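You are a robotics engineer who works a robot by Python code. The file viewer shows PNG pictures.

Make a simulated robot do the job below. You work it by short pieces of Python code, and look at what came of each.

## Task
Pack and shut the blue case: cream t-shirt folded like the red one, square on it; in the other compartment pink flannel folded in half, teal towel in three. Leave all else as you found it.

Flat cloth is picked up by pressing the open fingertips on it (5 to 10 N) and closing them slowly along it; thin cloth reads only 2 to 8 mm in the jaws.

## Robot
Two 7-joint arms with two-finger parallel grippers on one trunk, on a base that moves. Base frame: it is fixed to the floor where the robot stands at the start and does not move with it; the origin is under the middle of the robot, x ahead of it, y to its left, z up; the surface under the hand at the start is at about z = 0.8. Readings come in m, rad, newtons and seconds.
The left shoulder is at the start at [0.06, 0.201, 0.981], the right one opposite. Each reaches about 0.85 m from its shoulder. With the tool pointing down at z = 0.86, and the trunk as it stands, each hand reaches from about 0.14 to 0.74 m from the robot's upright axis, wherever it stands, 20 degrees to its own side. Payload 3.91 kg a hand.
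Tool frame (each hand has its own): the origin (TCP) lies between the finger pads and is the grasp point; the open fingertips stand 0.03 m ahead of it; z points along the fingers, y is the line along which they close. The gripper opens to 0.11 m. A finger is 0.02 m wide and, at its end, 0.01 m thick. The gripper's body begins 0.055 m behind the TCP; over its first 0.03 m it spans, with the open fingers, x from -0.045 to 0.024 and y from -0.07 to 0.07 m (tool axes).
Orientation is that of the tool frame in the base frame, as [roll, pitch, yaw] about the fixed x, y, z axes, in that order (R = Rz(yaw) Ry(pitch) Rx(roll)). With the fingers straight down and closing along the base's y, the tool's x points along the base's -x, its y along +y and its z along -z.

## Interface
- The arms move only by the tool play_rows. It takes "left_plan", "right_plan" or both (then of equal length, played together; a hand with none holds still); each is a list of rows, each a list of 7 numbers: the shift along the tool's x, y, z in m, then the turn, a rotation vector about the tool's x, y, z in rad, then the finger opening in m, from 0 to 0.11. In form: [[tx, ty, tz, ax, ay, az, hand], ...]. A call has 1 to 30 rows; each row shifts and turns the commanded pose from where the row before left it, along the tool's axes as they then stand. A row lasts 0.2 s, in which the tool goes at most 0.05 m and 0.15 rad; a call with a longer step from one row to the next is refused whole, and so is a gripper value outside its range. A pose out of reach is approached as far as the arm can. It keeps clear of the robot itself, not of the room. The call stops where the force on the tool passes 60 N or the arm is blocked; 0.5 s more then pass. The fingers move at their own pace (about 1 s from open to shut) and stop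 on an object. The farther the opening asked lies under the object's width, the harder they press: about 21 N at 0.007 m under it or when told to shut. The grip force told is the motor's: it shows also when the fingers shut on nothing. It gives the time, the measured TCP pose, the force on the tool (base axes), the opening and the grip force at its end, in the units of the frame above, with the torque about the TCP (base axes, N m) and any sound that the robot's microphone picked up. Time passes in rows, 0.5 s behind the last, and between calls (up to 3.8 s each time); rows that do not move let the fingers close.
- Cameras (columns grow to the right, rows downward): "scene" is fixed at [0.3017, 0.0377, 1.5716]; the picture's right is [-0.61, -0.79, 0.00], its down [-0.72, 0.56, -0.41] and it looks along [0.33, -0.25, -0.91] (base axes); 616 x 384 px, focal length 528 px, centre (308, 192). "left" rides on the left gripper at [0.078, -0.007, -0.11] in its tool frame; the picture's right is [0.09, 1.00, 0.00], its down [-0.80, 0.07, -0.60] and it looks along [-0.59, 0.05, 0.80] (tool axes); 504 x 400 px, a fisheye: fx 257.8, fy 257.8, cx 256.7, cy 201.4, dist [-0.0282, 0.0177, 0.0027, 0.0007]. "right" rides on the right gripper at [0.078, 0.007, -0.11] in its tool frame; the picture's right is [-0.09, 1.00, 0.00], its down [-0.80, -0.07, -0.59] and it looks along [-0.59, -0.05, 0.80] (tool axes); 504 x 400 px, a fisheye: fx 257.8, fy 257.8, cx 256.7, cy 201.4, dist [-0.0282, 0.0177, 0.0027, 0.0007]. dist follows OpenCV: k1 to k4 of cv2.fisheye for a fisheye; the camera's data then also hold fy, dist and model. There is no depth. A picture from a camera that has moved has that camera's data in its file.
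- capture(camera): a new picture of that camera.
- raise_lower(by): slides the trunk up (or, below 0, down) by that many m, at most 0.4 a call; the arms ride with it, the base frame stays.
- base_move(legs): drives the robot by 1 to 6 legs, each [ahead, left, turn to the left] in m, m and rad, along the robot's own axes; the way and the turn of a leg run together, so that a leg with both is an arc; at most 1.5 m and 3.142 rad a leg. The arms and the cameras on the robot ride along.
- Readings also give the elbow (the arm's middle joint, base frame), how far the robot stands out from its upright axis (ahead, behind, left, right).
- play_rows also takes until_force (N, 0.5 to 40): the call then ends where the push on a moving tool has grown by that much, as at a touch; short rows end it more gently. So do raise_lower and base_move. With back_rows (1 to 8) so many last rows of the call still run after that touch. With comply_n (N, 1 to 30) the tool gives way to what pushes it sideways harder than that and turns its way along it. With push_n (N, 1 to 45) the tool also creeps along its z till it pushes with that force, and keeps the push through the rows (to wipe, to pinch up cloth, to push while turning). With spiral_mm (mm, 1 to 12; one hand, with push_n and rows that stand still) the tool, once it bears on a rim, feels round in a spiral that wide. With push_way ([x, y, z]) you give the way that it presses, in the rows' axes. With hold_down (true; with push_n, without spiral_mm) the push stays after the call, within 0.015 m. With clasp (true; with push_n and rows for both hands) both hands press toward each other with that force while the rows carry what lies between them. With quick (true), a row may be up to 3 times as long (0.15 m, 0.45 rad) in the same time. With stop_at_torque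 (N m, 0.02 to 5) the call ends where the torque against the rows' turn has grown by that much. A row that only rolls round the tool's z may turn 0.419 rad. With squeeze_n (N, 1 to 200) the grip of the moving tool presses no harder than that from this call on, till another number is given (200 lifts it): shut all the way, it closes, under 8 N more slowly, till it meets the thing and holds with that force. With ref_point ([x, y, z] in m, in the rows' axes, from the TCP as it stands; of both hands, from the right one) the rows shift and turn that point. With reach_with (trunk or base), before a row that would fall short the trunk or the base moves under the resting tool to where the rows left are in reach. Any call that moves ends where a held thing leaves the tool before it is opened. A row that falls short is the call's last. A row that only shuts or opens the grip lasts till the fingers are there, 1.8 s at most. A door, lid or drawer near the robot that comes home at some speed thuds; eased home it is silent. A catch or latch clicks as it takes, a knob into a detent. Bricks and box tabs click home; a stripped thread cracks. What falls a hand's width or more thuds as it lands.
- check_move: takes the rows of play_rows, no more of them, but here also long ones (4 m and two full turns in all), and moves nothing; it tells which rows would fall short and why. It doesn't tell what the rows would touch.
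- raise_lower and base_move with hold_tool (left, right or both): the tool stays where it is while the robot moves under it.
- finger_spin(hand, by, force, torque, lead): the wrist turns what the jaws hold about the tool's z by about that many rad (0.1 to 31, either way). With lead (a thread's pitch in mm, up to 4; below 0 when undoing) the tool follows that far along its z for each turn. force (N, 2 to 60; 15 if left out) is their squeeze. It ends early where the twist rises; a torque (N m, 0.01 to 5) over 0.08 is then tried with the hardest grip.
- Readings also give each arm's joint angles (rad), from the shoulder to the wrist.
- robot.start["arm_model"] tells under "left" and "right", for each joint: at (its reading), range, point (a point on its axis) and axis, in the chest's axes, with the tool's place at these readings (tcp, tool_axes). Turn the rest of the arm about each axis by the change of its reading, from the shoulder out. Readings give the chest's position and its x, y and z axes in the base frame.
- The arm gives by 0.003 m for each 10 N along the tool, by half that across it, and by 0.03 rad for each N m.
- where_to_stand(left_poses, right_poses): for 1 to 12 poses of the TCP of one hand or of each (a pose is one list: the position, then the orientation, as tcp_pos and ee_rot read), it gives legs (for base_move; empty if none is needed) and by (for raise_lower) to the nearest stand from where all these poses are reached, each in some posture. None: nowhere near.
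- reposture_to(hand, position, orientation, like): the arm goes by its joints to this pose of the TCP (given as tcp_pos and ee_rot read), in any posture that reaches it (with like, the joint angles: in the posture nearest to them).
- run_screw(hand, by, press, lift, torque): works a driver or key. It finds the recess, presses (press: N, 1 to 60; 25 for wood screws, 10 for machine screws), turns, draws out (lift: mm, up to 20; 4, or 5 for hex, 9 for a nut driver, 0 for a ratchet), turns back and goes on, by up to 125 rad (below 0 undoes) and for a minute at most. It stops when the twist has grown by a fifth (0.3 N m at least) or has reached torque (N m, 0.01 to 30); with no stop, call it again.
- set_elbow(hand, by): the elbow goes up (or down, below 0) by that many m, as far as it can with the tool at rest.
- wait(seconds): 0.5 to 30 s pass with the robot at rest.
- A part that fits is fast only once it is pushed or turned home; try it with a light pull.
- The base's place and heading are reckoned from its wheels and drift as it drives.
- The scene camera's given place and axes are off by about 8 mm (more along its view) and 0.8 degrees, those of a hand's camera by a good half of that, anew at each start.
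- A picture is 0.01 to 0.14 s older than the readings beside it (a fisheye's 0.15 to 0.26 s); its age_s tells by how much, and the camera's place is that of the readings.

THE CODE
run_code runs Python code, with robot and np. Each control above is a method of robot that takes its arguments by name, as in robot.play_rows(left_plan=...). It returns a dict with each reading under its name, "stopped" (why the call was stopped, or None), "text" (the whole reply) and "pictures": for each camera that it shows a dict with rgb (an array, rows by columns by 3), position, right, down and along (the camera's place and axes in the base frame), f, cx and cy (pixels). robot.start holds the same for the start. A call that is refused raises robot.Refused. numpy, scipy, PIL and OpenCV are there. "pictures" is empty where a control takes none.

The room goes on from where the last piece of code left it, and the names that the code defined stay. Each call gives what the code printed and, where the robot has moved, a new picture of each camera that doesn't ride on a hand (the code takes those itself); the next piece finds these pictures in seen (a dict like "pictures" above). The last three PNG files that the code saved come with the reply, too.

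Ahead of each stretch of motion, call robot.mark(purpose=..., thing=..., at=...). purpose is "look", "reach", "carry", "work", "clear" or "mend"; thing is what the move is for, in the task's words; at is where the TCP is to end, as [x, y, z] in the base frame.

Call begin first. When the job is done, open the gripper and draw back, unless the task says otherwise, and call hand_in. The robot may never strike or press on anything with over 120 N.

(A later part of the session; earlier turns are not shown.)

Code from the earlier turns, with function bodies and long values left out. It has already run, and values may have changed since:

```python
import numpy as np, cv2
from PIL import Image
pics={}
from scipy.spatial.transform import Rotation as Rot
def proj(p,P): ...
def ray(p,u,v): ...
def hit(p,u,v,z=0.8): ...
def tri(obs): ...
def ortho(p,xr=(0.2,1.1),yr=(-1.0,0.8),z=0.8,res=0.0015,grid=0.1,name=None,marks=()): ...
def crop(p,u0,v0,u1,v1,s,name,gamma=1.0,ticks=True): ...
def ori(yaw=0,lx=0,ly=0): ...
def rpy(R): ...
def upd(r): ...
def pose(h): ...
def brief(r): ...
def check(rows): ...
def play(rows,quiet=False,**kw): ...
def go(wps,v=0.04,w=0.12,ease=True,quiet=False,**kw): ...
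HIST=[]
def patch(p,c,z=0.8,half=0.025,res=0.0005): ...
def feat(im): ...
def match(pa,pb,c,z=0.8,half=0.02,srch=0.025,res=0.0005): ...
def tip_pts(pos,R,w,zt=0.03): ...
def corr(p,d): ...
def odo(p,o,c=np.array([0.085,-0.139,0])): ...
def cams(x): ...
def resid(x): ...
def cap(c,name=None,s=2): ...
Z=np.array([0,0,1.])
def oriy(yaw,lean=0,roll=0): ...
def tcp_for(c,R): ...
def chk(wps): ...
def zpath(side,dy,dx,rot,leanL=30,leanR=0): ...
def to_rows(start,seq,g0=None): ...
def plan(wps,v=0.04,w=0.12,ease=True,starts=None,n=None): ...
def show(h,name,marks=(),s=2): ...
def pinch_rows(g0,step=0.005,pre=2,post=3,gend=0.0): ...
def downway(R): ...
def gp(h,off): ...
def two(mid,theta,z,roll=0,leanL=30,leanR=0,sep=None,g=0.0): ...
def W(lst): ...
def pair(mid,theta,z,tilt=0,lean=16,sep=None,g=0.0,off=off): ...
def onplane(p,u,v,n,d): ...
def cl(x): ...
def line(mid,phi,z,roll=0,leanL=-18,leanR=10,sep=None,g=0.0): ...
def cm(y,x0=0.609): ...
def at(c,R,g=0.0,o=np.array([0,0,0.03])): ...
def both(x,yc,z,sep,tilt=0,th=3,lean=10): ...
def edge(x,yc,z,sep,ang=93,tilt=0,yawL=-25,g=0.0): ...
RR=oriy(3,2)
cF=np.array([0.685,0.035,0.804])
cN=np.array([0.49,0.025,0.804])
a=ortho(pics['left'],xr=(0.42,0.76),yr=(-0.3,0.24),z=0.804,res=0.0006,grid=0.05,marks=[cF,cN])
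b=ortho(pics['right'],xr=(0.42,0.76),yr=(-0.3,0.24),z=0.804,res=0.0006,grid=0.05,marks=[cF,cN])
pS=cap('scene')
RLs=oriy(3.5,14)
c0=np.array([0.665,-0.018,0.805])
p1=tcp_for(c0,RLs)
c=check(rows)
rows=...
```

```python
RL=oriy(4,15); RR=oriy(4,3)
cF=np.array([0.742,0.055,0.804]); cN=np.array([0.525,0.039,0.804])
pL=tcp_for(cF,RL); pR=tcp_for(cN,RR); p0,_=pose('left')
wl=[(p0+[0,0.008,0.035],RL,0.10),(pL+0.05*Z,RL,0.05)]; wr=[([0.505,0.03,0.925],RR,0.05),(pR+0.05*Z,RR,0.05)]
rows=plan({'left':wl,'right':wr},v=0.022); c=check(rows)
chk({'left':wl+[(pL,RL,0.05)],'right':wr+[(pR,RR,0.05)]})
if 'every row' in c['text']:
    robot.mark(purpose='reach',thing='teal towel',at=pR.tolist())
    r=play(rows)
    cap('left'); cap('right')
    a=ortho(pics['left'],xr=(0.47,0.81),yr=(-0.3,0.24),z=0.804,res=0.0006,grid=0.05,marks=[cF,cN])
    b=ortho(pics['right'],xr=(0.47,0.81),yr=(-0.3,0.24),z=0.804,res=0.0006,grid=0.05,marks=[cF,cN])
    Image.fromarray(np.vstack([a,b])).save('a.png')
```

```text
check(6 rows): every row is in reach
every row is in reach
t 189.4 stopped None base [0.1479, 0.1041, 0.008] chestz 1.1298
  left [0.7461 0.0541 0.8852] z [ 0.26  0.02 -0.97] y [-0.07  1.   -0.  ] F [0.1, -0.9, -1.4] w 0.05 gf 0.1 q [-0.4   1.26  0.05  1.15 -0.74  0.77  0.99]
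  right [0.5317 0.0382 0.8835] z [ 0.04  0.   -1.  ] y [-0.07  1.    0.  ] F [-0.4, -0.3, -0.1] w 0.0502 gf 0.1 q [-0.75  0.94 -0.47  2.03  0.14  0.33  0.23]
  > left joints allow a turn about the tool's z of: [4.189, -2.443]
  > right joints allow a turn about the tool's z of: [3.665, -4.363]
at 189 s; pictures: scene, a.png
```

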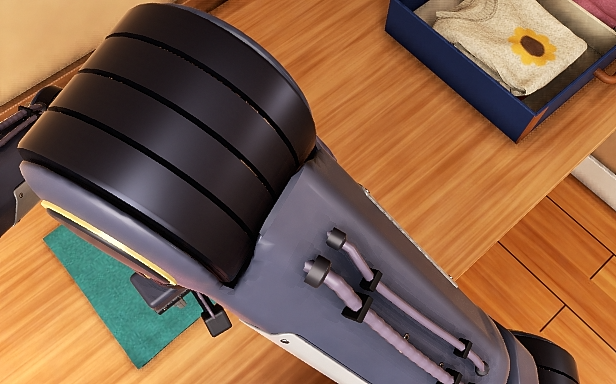

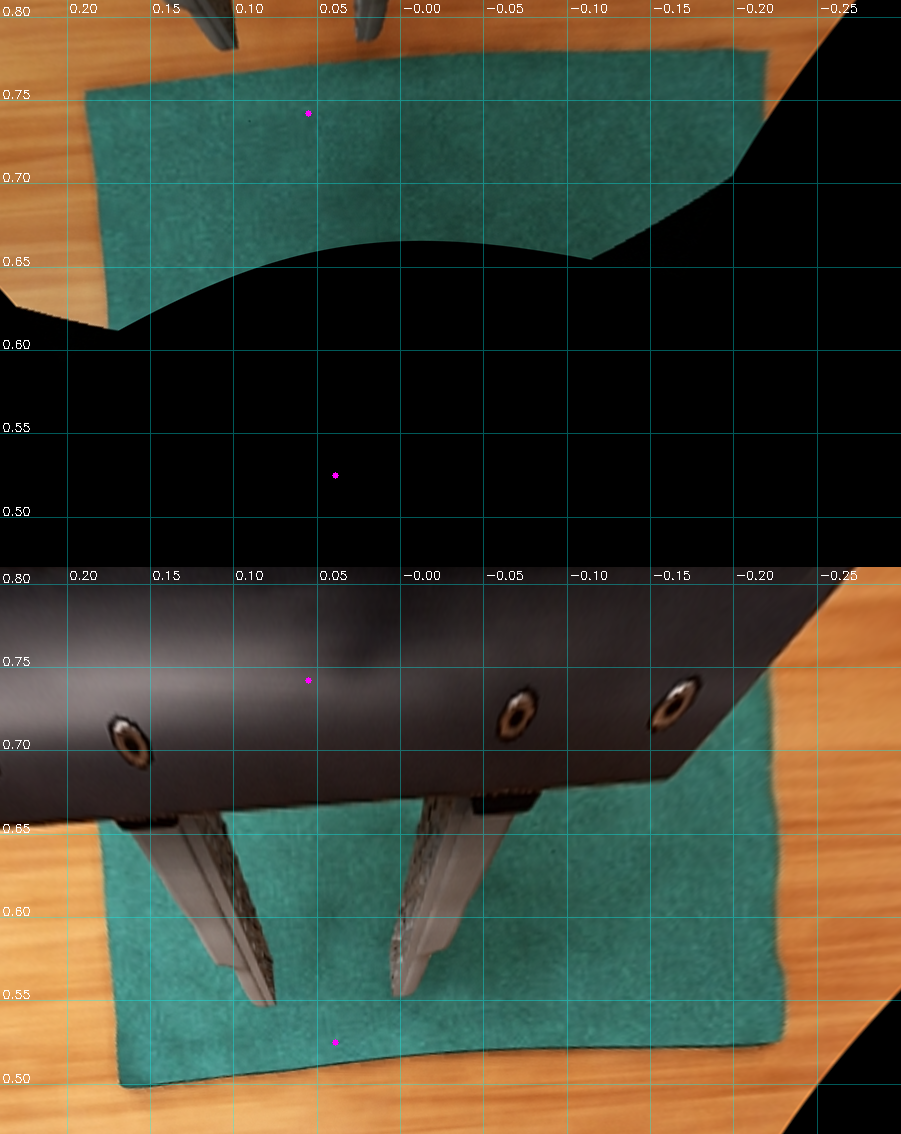

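```python
robot.mark(purpose='reach',thing='teal towel',at=pR.tolist())
r=go({'left':[(pL,RL,0.05)],'right':[(pR,RR,0.05)]},v=0.016,quiet=True)
pr=pinch_rows(0.05,step=0.0083,pre=1,post=2)
r=play({'left':pr,'right':pr},push_n=6.5)
show('left','l.png'); show('right','r.png');
```

```text
t 198.5 stopped None base [0.1479, 0.1041, 0.008] chestz 1.1298
  left [0.7445 0.0552 0.8348] z [ 0.26  0.02 -0.97] y [-0.08  1.   -0.01] F [-0.7, -1.0, 7.4] w 0.0082 gf 5.0 q [-0.39  1.37  0.01  1.11 -0.74  0.69  1.02]
  right [0.5295 0.0396 0.8339] z [ 0.06  0.   -1.  ] y [-0.07  1.   -0.  ] F [2.0, -0.9, 5.8] w 0.0106 gf 19.3 q [-0.68  1.09 -0.42  2.01  0.15  0.19  0.22]
  > left_mean force: [-0.3, -0.65, 6.35]
  > right_mean force: [0.29, -0.3, 6.17]
  > left joints allow a turn about the tool's z of: [4.189, -2.443]
  > right joints allow a turn about the tool's z of: [3.665, -4.538]
at 199 s; pictures: scene, l.png, r.png
```

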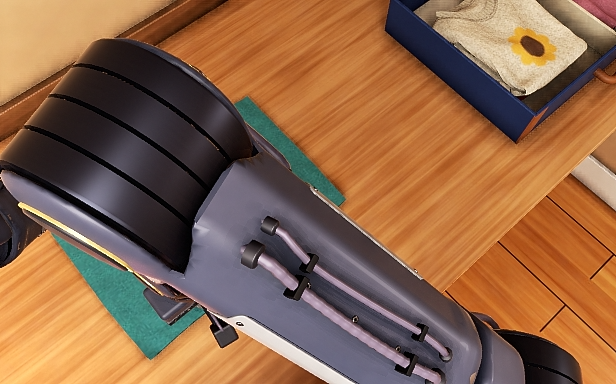

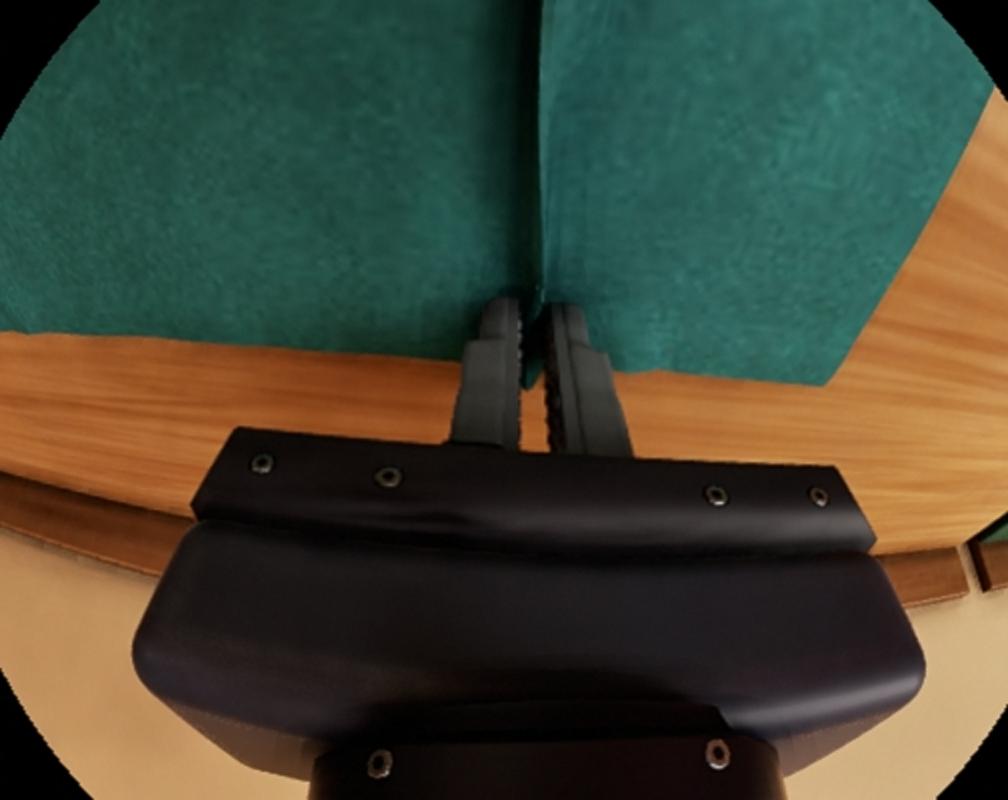

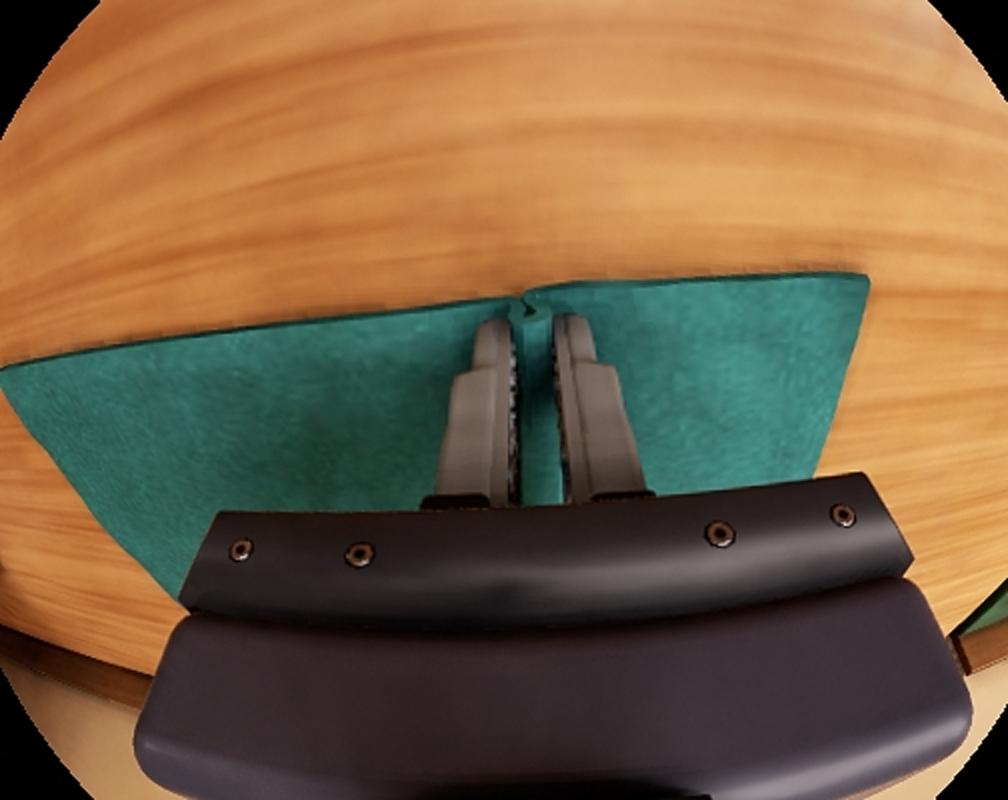

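```python
oL4=np.array([0.01,0,0.03]); oR4=np.array([0.0,0,0.03])
gL=gp('left',oL4); gR=gp('right',oR4); SEP4=np.linalg.norm((gL-gR)[:2]); mid=(gL+gR)/2; print(gL,gR,SEP4,mid)
def tw(mid,phi,z,roll=0,g=0.0,sep=None):
    a=np.radians(phi); u=np.array([np.cos(a),np.sin(a),0]); sep=sep or SEP4
    m=np.array([mid[0],mid[1],z]); T=Rot.from_rotvec(u*np.radians(roll)).as_matrix()
    RL=T@oriy(phi,15); RR=T@oriy(phi,3)
    return (m+u*sep/2-RL@oL4,RL,g),(m-u*sep/2-RR@oR4,RR,g)
seq=[tw((mid[0],mid[1]-0.005),4,0.88),tw((0.615,0.0),4,1.02),tw((0.585,-0.01),4,1.16)]
rows=plan(W(seq),v=0.032); c=check(rows)
by=0.104+0.715
chk(W(seq+[tw((0.615,-0.78+by),3.2,1.07),tw((0.615,-0.92+by),3.2,0.94),tw((0.615,-0.80+by),3.2,0.84,-15)]))
if 'every row' in c['text']:
    robot.mark(purpose='carry',thing='teal towel',at=seq[-1][1][0].tolist())
    r=play(rows); print(r['stands out'])
    show('left','l.png'); show('right','r.png');
```

```text
[0.74269441 0.05488401 0.80323039] [0.53121025 0.03964467 0.80394882] 0.2120325073912376 [0.63695233 0.04726434 0.80358961]
check(14 rows): every row is in reach
every row is in reach
t 202.5 stopped None base [0.1479, 0.1041, 0.008] chestz 1.1294
  left [ 0.6922 -0.0016  1.1875] z [ 0.26  0.02 -0.97] y [-0.06  1.    0.01] F [0.1, 0.2, 0.1] w 0.0043 gf 20.9 q [-0.66  0.92  0.15  0.88 -0.57  1.43  0.88]
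  right [ 0.4768 -0.0186  1.1886] z [ 0.05  0.   -1.  ] y [-0.07  1.    0.  ] F [0.8, 0.2, 0.5] w 0.0104 gf 19.2 q [-1.31  0.07 -0.76  1.91 -0.29  1.33  0.55]
  > left joints allow a turn about the tool's z of: [4.014, -2.269]
  > right joints allow a turn about the tool's z of: [2.443, -3.491]
[0.573, 0.287, 0.298, 0.37]
at 204 s; pictures: scene, l.png, r.png
```

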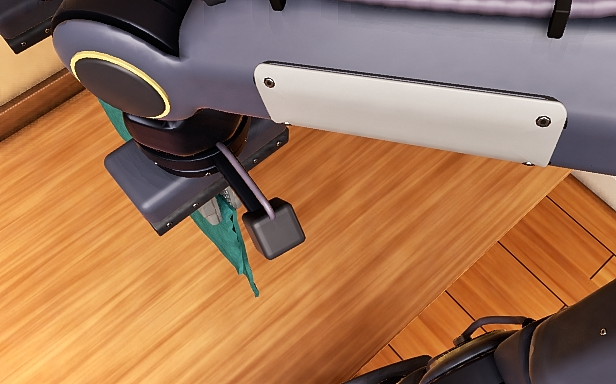

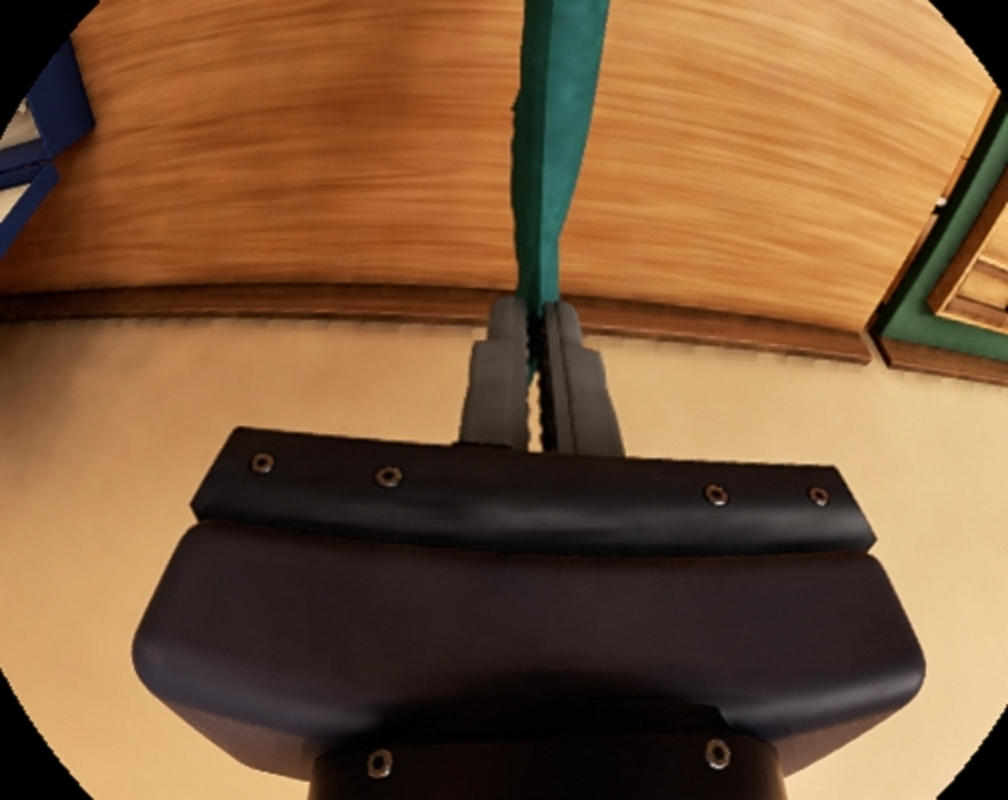

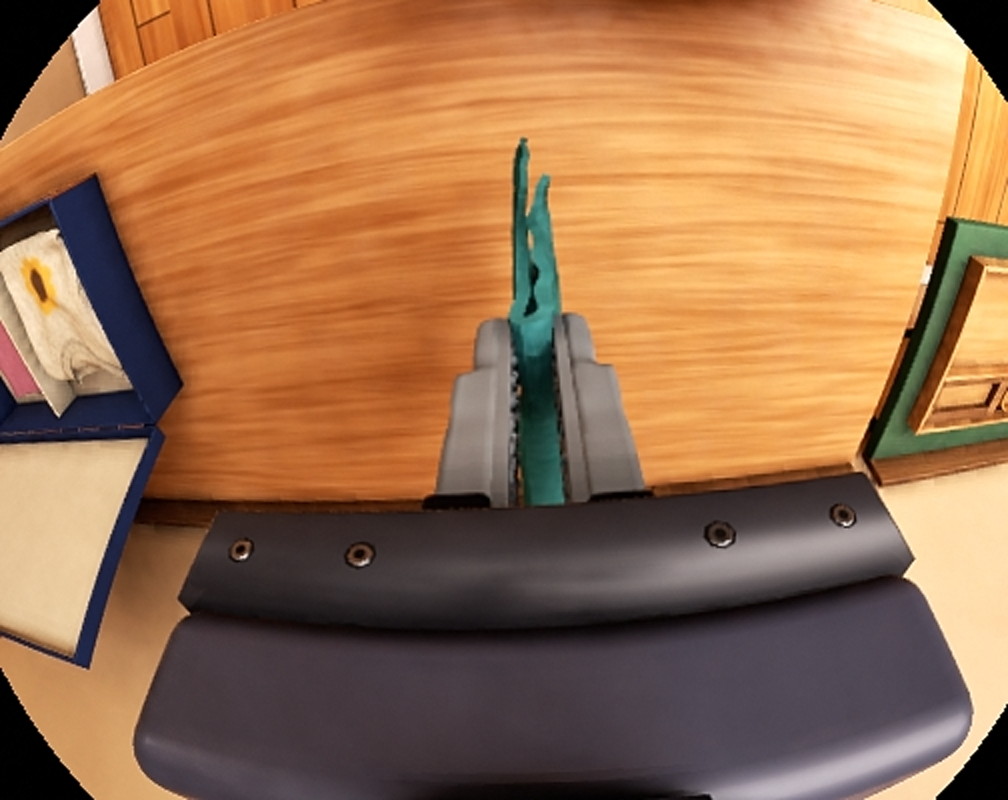

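```python
pS=cap('scene')
print('long end near corner',tri([(pS,257,296),(pics['right'],262,69)]))
robot.mark(purpose='carry',thing='teal towel',at=[0.47,-0.82,1.189])
r=upd(robot.base_move(legs=[[-0.012,-0.81,0.0]])); brief(r); print(r['stands out'])
show('left','l.png'); show('right','r.png')
a=ortho(pics['left'],xr=(0.40,0.82),yr=(-1.0,-0.64),z=0.808,res=0.0006,grid=0.05)
b=ortho(pics['right'],xr=(0.40,0.82),yr=(-1.0,-0.64),z=0.808,res=0.0006,grid=0.05)
Image.fromarray(np.hstack([a,b])).save('a.png')
```

```text
long end near corner (array([ 0.47663304, -0.01337642,  0.83742762]), array([0.0037, 0.0037]))
t 208.6 stopped None base [0.1302, -0.6936, -0.006] chestz 1.1284
  left [ 0.6755 -0.8056  1.1868] z [ 0.26  0.02 -0.97] y [-0.06  1.    0.01] F [-1.0, -0.3, -0.4] w 0.0043 gf 20.6 q [-0.66  0.92  0.15  0.88 -0.57  1.43  0.88]
  right [ 0.4594 -0.8181  1.1886] z [ 0.05  0.   -1.  ] y [-0.07  1.   -0.  ] F [0.2, 1.3, 0.4] w 0.0104 gf 19.0 q [-1.31  0.07 -0.76  1.91 -0.29  1.33  0.56]
[0.573, 0.287, 0.298, 0.37]
at 210 s; pictures: scene, l.png, r.png, a.png
```

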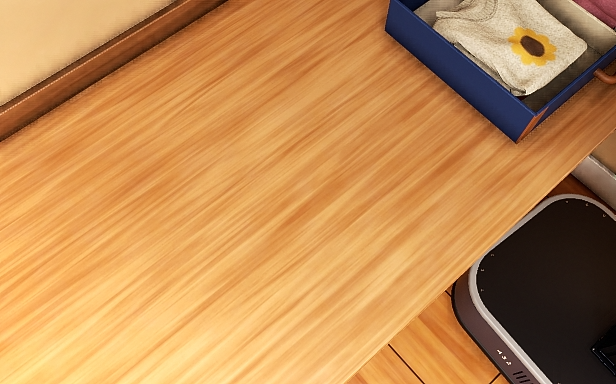

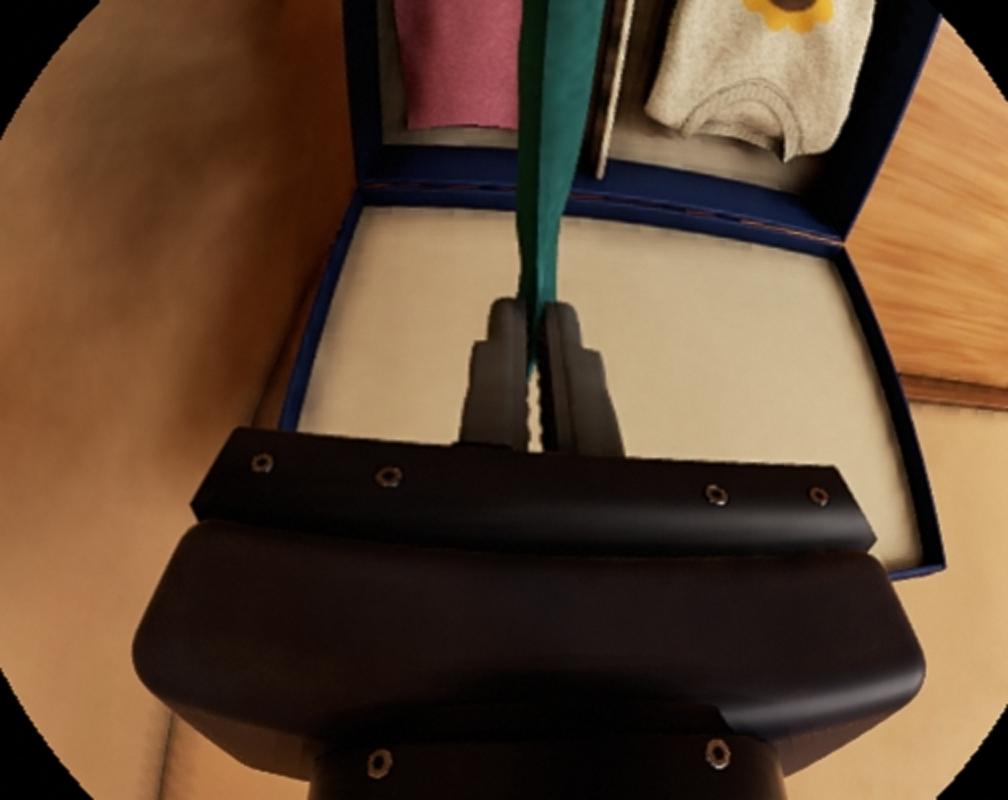

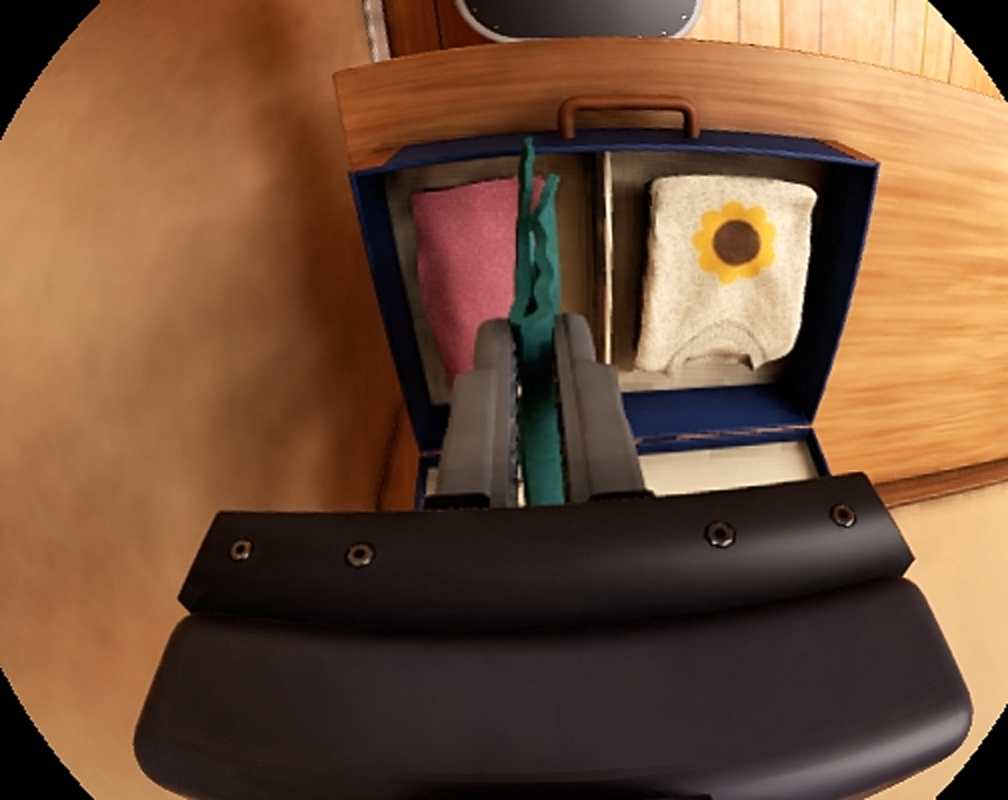

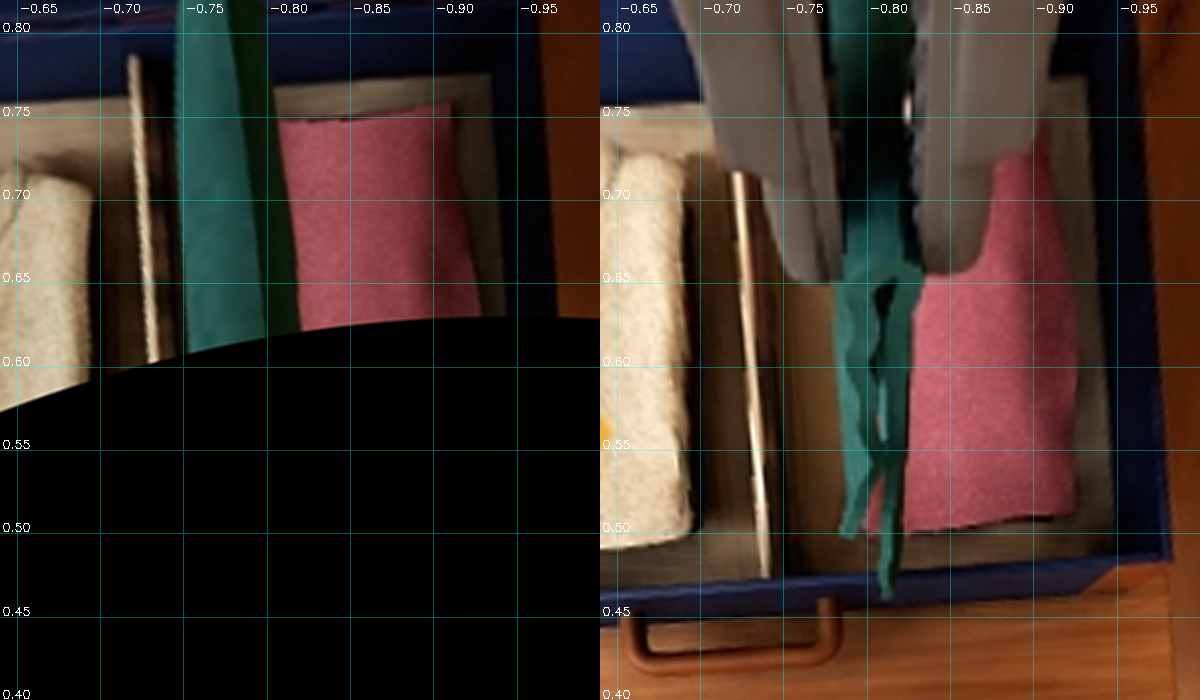

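```python
def cm(y,x0=0.617): return (x0-(y+0.847)*0.056,y)
PH=3.2
seq=[tw((0.605,-0.785),PH,1.12),tw(cm(-0.774),PH,1.078),tw(cm(-0.79),PH,1.055),tw(cm(-0.83),PH,1.03),tw(cm(-0.88),PH,0.988),tw(cm(-0.924),PH,0.945)]
rows=plan(W(seq),v=0.018,w=0.07); c=check(rows)
if 'every row' in c['text']:
    robot.mark(purpose='work',thing='teal towel',at=seq[-1][1][0].tolist())
    r=play(rows); print(r['stands out'])
    show('left','l.png'); show('right','r.png')
    a=ortho(pics['left'],xr=(0.40,0.82),yr=(-1.0,-0.64),z=0.82,res=0.0006,grid=0.05)
    b=ortho(pics['right'],xr=(0.40,0.82),yr=(-1.0,-0.64),z=0.82,res=0.0006,grid=0.05)
    Image.fromarray(np.hstack([a,b])).save('a.png')
```

```text
check(20 rows): every row is in reach
t 216.0 stopped None base [0.1302, -0.6934, -0.004] chestz 1.1289
  left [ 0.7284 -0.9167  0.9779] z [ 0.26  0.02 -0.96] y [-0.06  1.    0.  ] F [-0.4, 0.0, -0.2] w 0.0043 gf 21.2 q [-0.7   1.58  0.1   0.31 -0.57  1.32  0.87]
  right [ 0.515  -0.9291  0.973 ] z [ 0.05  0.   -1.  ] y [-0.06  1.   -0.  ] F [-0.5, -0.6, 0.2] w 0.0104 gf 18.6 q [-0.56  0.5  -0.72  2.13 -0.05  0.54 -0.11]
  > left joints allow a turn about the tool's z of: [3.84, -2.094]
  > right joints allow a turn about the tool's z of: [4.014, -3.491]
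[0.626, 0.287, 0.297, 0.298]
at 216 s; pictures: scene, l.png, r.png, a.png
```

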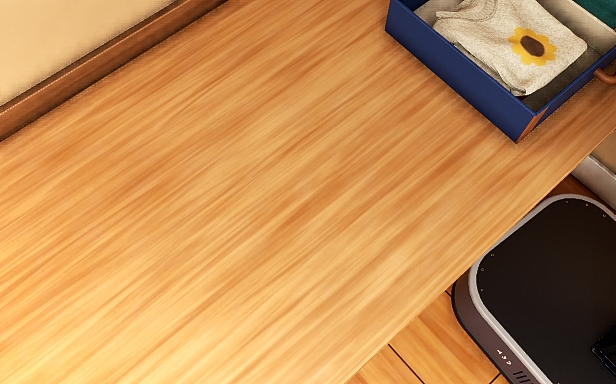

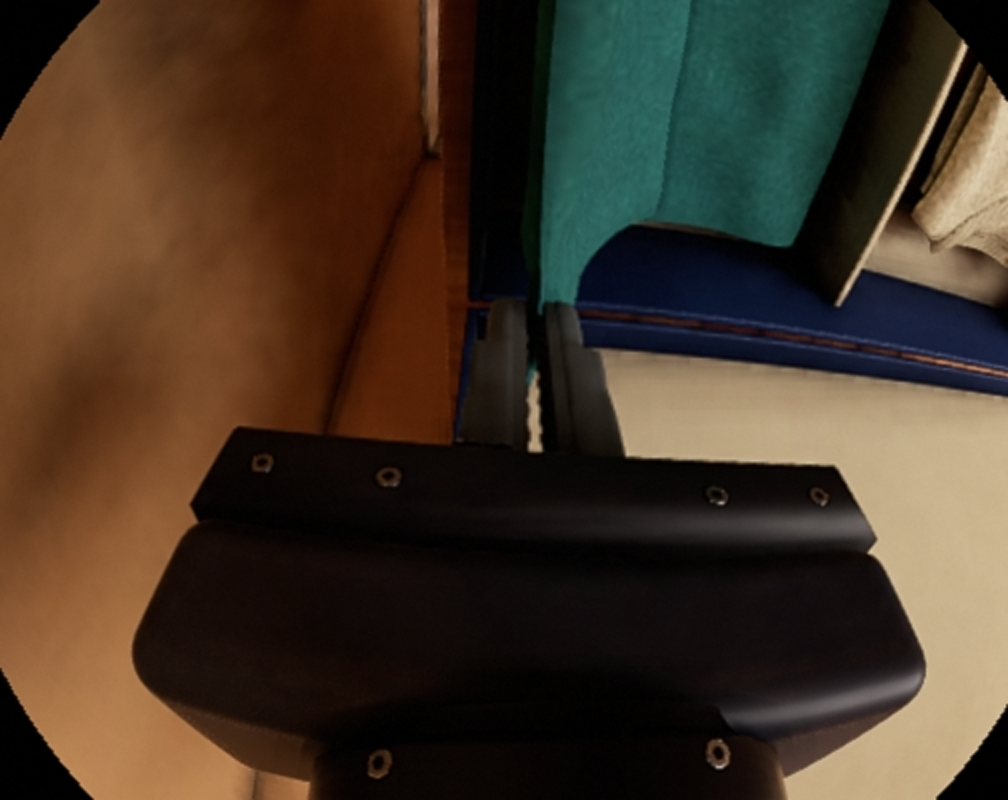

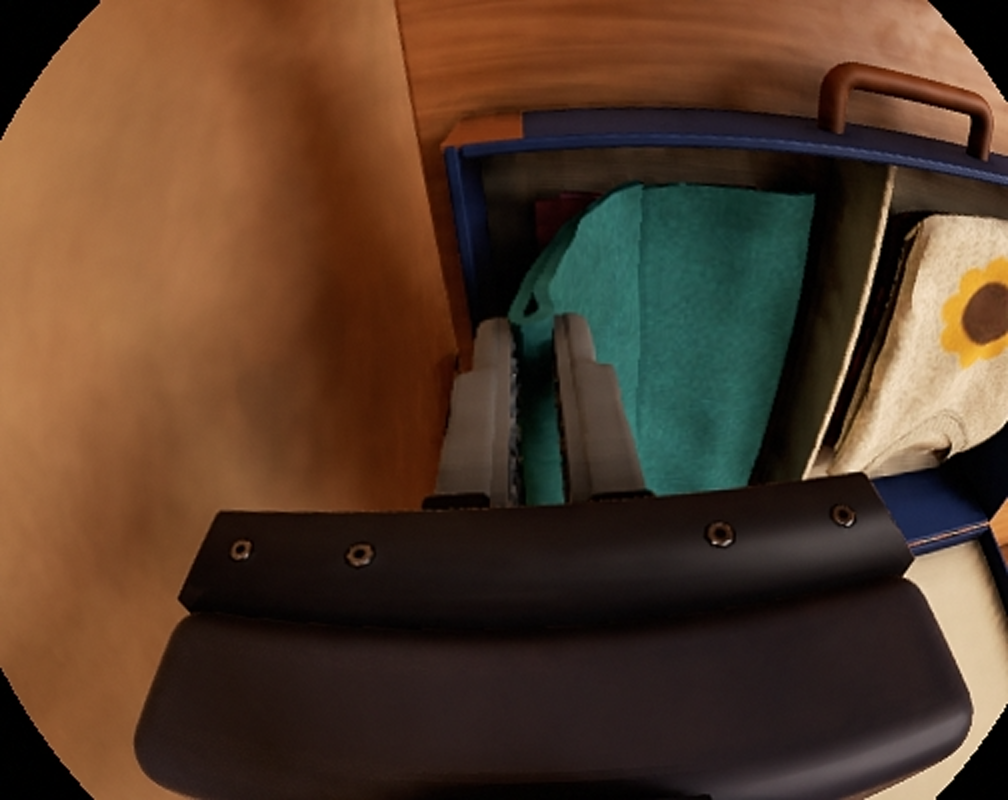

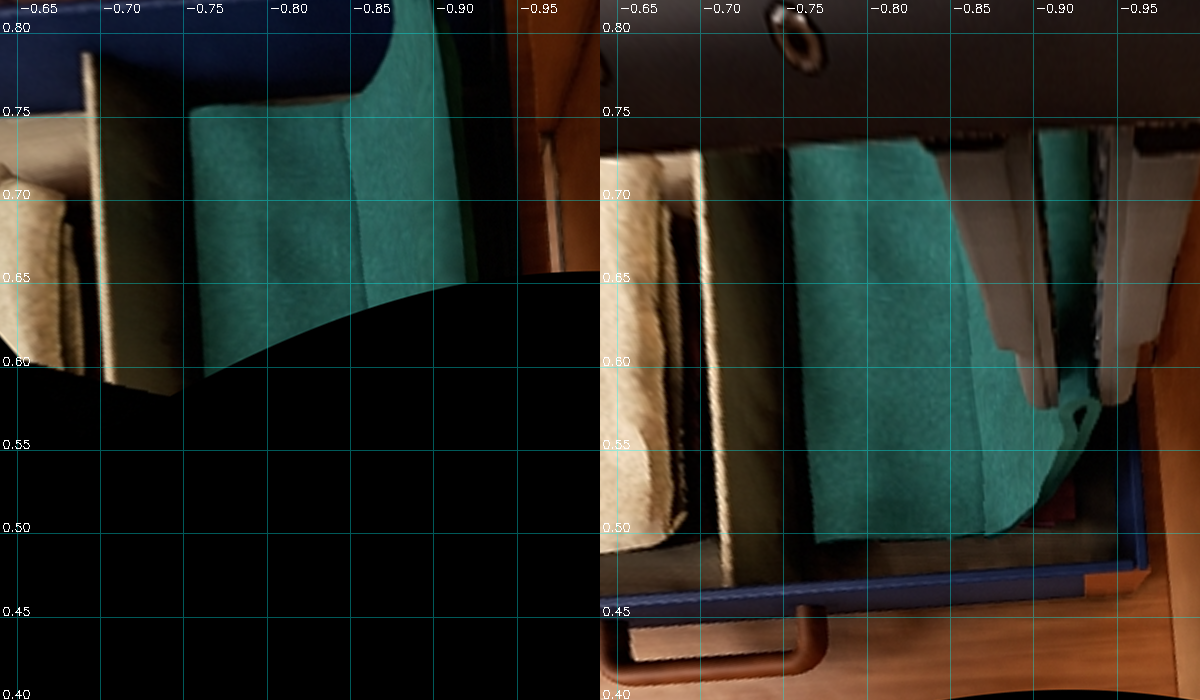

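```python
seq=[tw(cm(-0.912),PH,0.958),tw(cm(-0.882),PH,0.958,-3)]
rows=plan(W(seq),v=0.012,w=0.07); c=check(rows)
robot.mark(purpose='work',thing='teal towel',at=seq[-1][1][0].tolist())
r=play(rows)
show('left','l.png'); show('right','r.png')
crop(pics['right'],180,70,400,200,5,'a.png',0.55)
```

```text
check(5 rows): every row is in reach
t 217.6 stopped None base [0.1302, -0.6934, -0.006] chestz 1.1289
  left [ 0.7267 -0.8743  0.9876] z [ 0.26 -0.04 -0.97] y [-0.06  1.   -0.05] F [0.2, 0.1, 0.0] w 0.0043 gf 21.0 q [-0.62  1.34  0.1   0.73 -0.56  1.11  0.93]
  right [ 0.5107 -0.8892  0.9893] z [ 0.06 -0.05 -1.  ] y [-0.06  1.   -0.05] F [-0.1, 0.2, -0.2] w 0.0104 gf 19.3 q [-0.77  0.52 -0.77  2.14 -0.09  0.58  0.09]
  > left joints allow a turn about the tool's z of: [4.014, -2.269]
  > right joints allow a turn about the tool's z of: [3.84, -3.665]
at 218 s; pictures: scene, l.png, r.png, a.png
```

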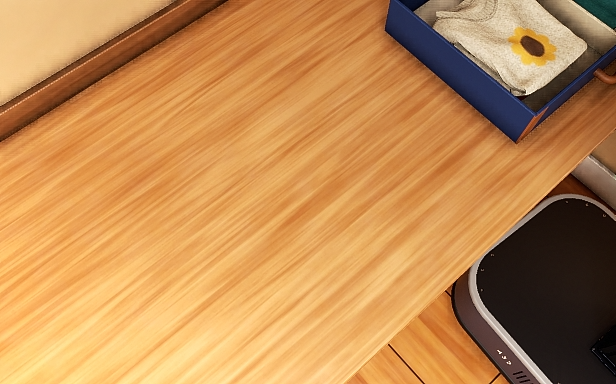

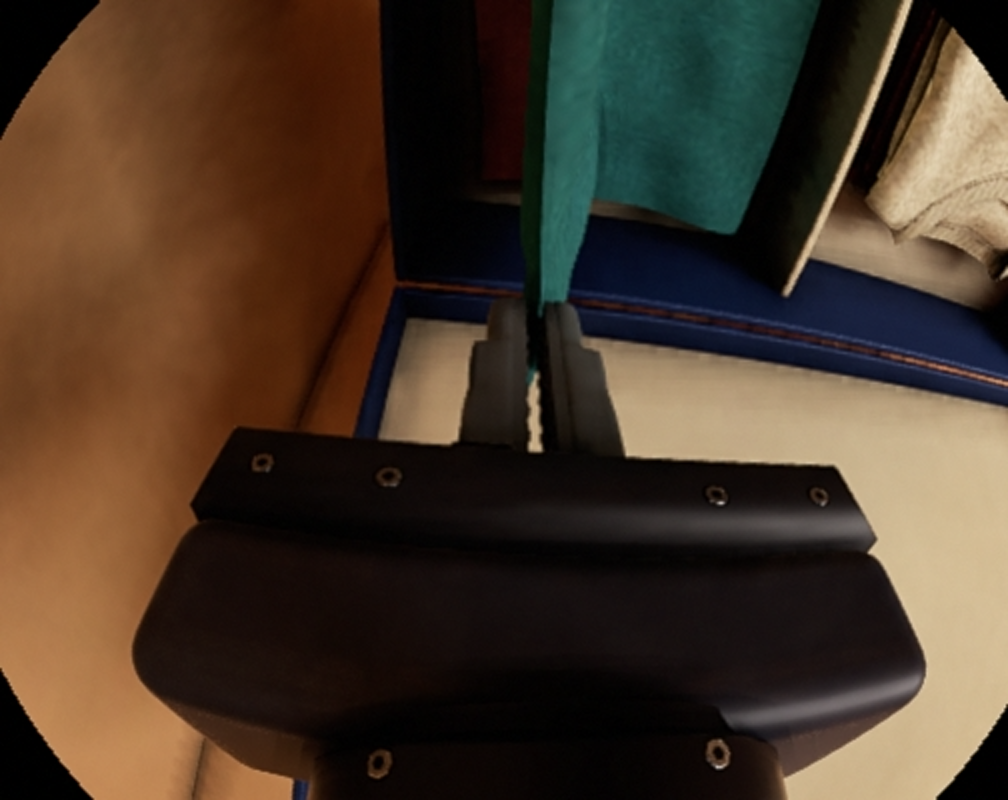

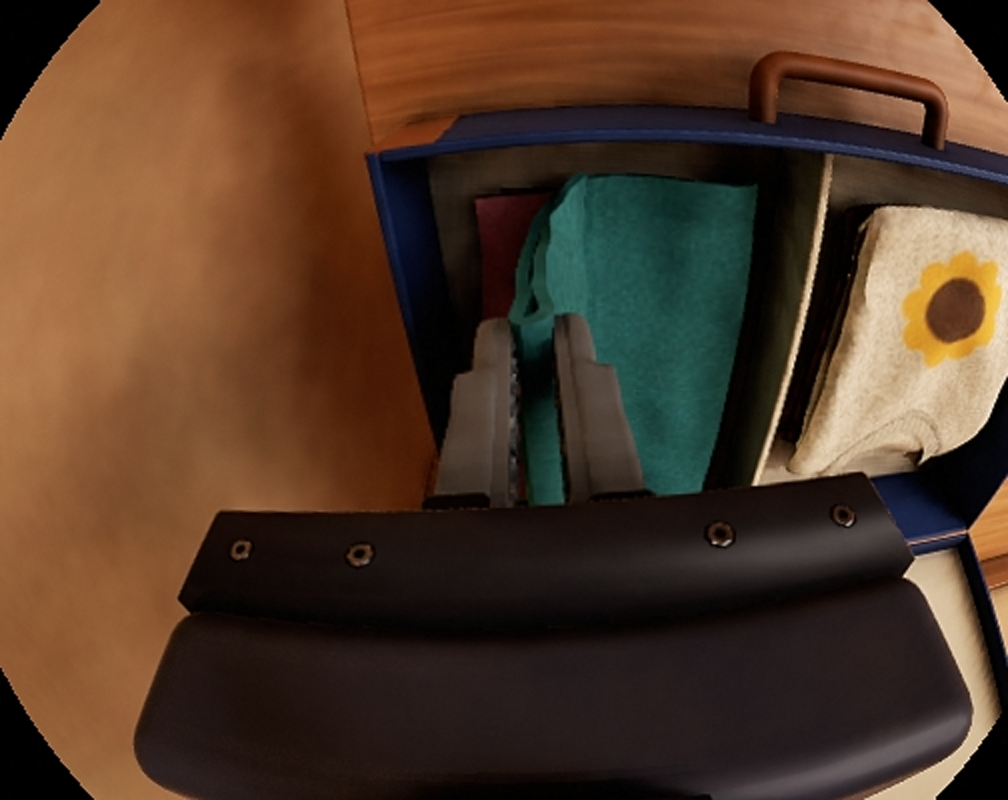

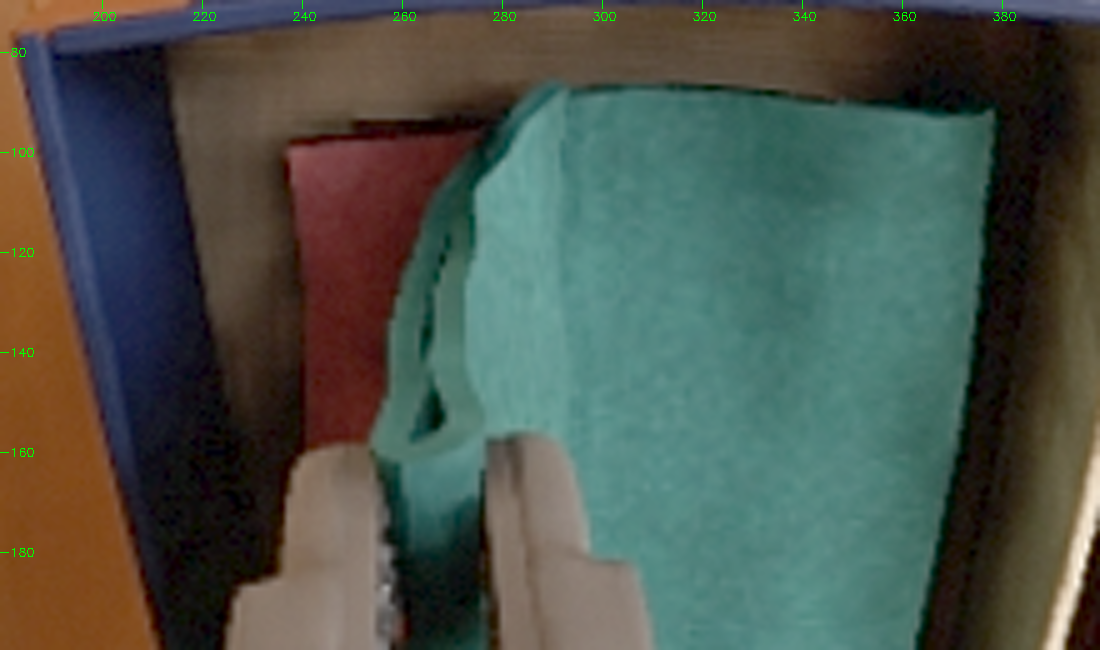

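```python
seq=[tw(cm(-0.872),PH,0.938,-5),tw(cm(-0.848),PH,0.907,-9),tw(cm(-0.815),PH,0.872,-13),tw(cm(-0.786),PH,0.845,-15)]
rows=plan(W(seq),v=0.014,w=0.07); c=check(rows)
robot.mark(purpose='work',thing='teal towel',at=seq[-1][1][0].tolist())
r=play(rows)
show('left','l.png'); show('right','r.png')
crop(pics['right'],120,110,340,240,5,'a.png',0.55)
```

```text
check(13 rows): every row is in reach
t 221.8 stopped None base [0.1302, -0.6934, -0.004] chestz 1.13
  left [ 0.723  -0.7734  0.8765] z [ 0.27 -0.24 -0.93] y [-0.05  0.96 -0.26] F [-0.1, 1.2, 0.5] w 0.0042 gf 21.3 q [-0.32  1.24  0.11  1.25 -0.63  0.51  0.92]
  right [ 0.5066 -0.7837  0.8742] z [ 0.06 -0.26 -0.96] y [-0.05  0.96 -0.26] F [0.4, -0.1, 0.4] w 0.0094 gf 19.0 q [-0.97  1.11 -0.64  2.01  0.05  0.41  0.44]
  > left joints allow a turn about the tool's z of: [4.189, -2.793]
  > right joints allow a turn about the tool's z of: [2.967, -4.538]
at 222 s; pictures: scene, l.png, r.png, a.png
```

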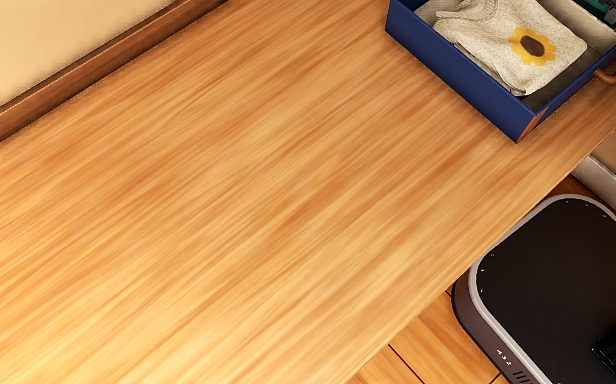

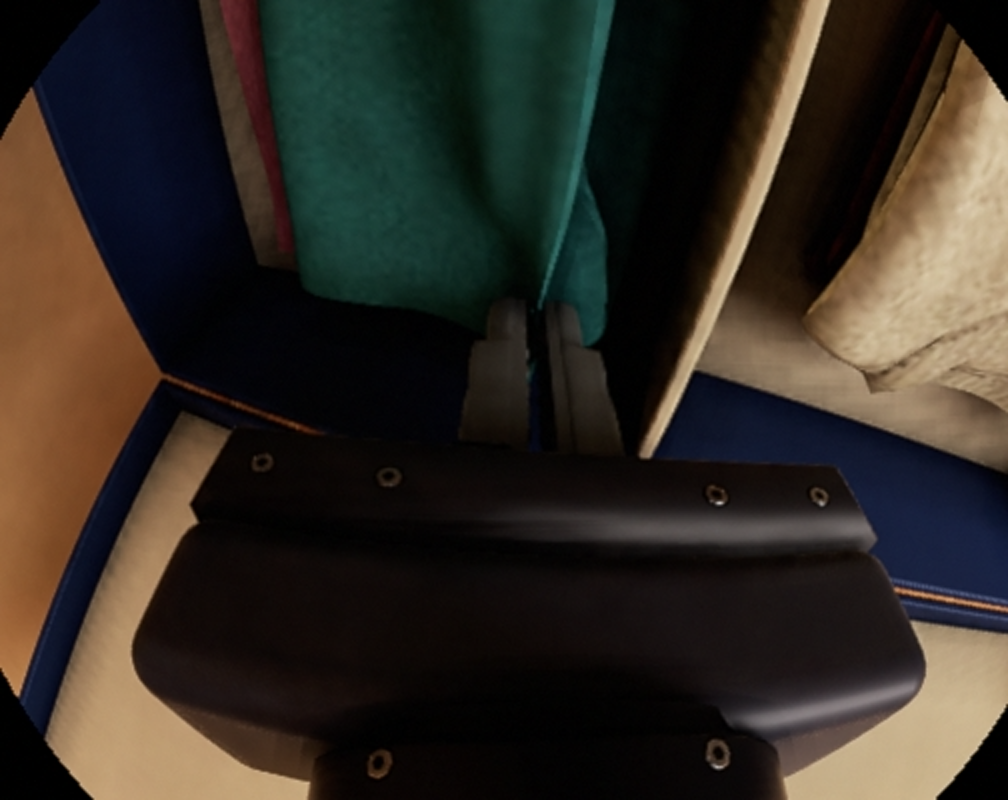

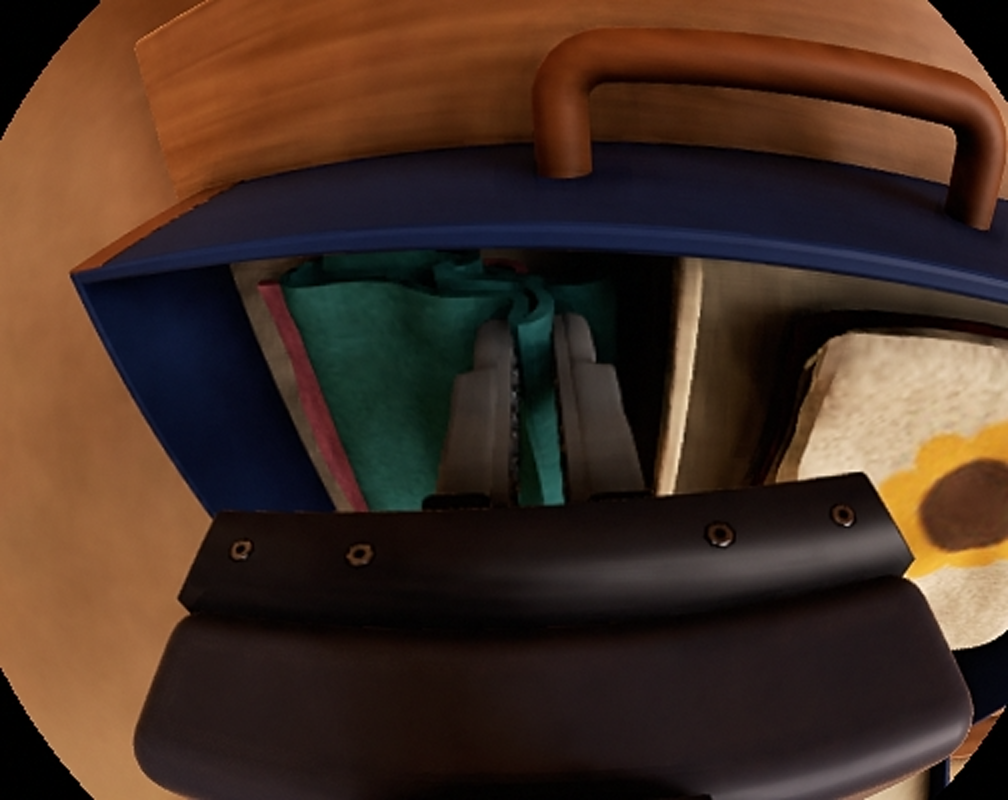

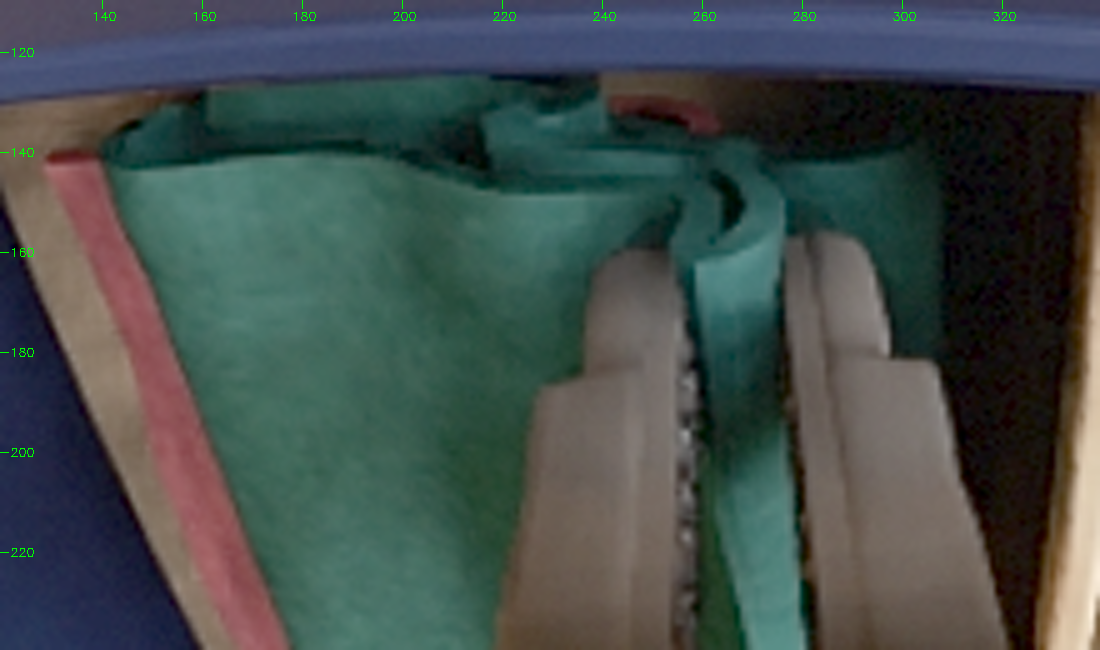

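```python
rp=[p for c,p in HIST if c=='right']
u3=np.array([np.cos(np.radians(3.2)),np.sin(np.radians(3.2)),0])
def onedge(p,uv,P): return onplane(p,*uv,u3,u3@np.array(P)).round(3)
Pn=[0.496,-0.86,0]
print('now'); 
for k,uv in dict(fold=(140,140),flaptip=(161,130),z1=(216,135),z2=(241,131),top=(190,140),top2=(230,148),jaw=(262,145),apex=(265,162),end=(305,138),flannelfold=(262,134)).items(): print(k,onedge(rp[-1],uv,Pn))
print('before',{k:onedge(rp[-2],uv,Pn) for k,uv in dict(tip=(292,87),end=(378,92),mid=(268,107),apex=(262,160)).items()})
print('pass1',{k:onedge(rp[-3],uv,Pn) for k,uv in dict(tip=(320,92),end=(407,97),mid=(288,108),apex=(262,160)).items()})
print('hang',{k:onedge(rp[-4],uv,[0.441,-0.82,0]) for k,uv in dict(tip=(278,88),end=(264,69),apex=(262,160)).items()})
crop(pics['left'],90,0,340,200,4,'b.png',0.5)
crop(rp[-1],125,118,285,170,8,'a.png',0.45)
```

```text
now
fold [ 0.498 -0.891  0.832]
flaptip [ 0.497 -0.881  0.816]
z1 [ 0.494 -0.828  0.826]
z2 [ 0.493 -0.813  0.82 ]
top [ 0.495 -0.844  0.834]
top2 [ 0.493 -0.812  0.844]
jaw [ 0.492 -0.794  0.839]
apex [ 0.492 -0.788  0.857]
end [ 0.491 -0.77   0.826]
flannelfold [ 0.493 -0.798  0.823]
before {'tip': array([ 0.496, -0.865,  0.817]), 'end': array([ 0.491, -0.774,  0.83 ]), 'mid': array([ 0.498, -0.89 ,  0.881]), 'apex': array([ 0.498, -0.892,  0.968])}
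pass1 {'tip': array([ 0.497, -0.874,  0.828]), 'end': array([ 0.491, -0.778,  0.833]), 'mid': array([ 0.499, -0.91 ,  0.875]), 'apex': array([ 0.5  , -0.932,  0.955])}
hang {'tip': array([ 0.44 , -0.803,  1.037]), 'end': array([ 0.441, -0.814,  0.927]), 'apex': array([ 0.441, -0.821,  1.174])}
at 222 s; pictures: b.png, a.png
```

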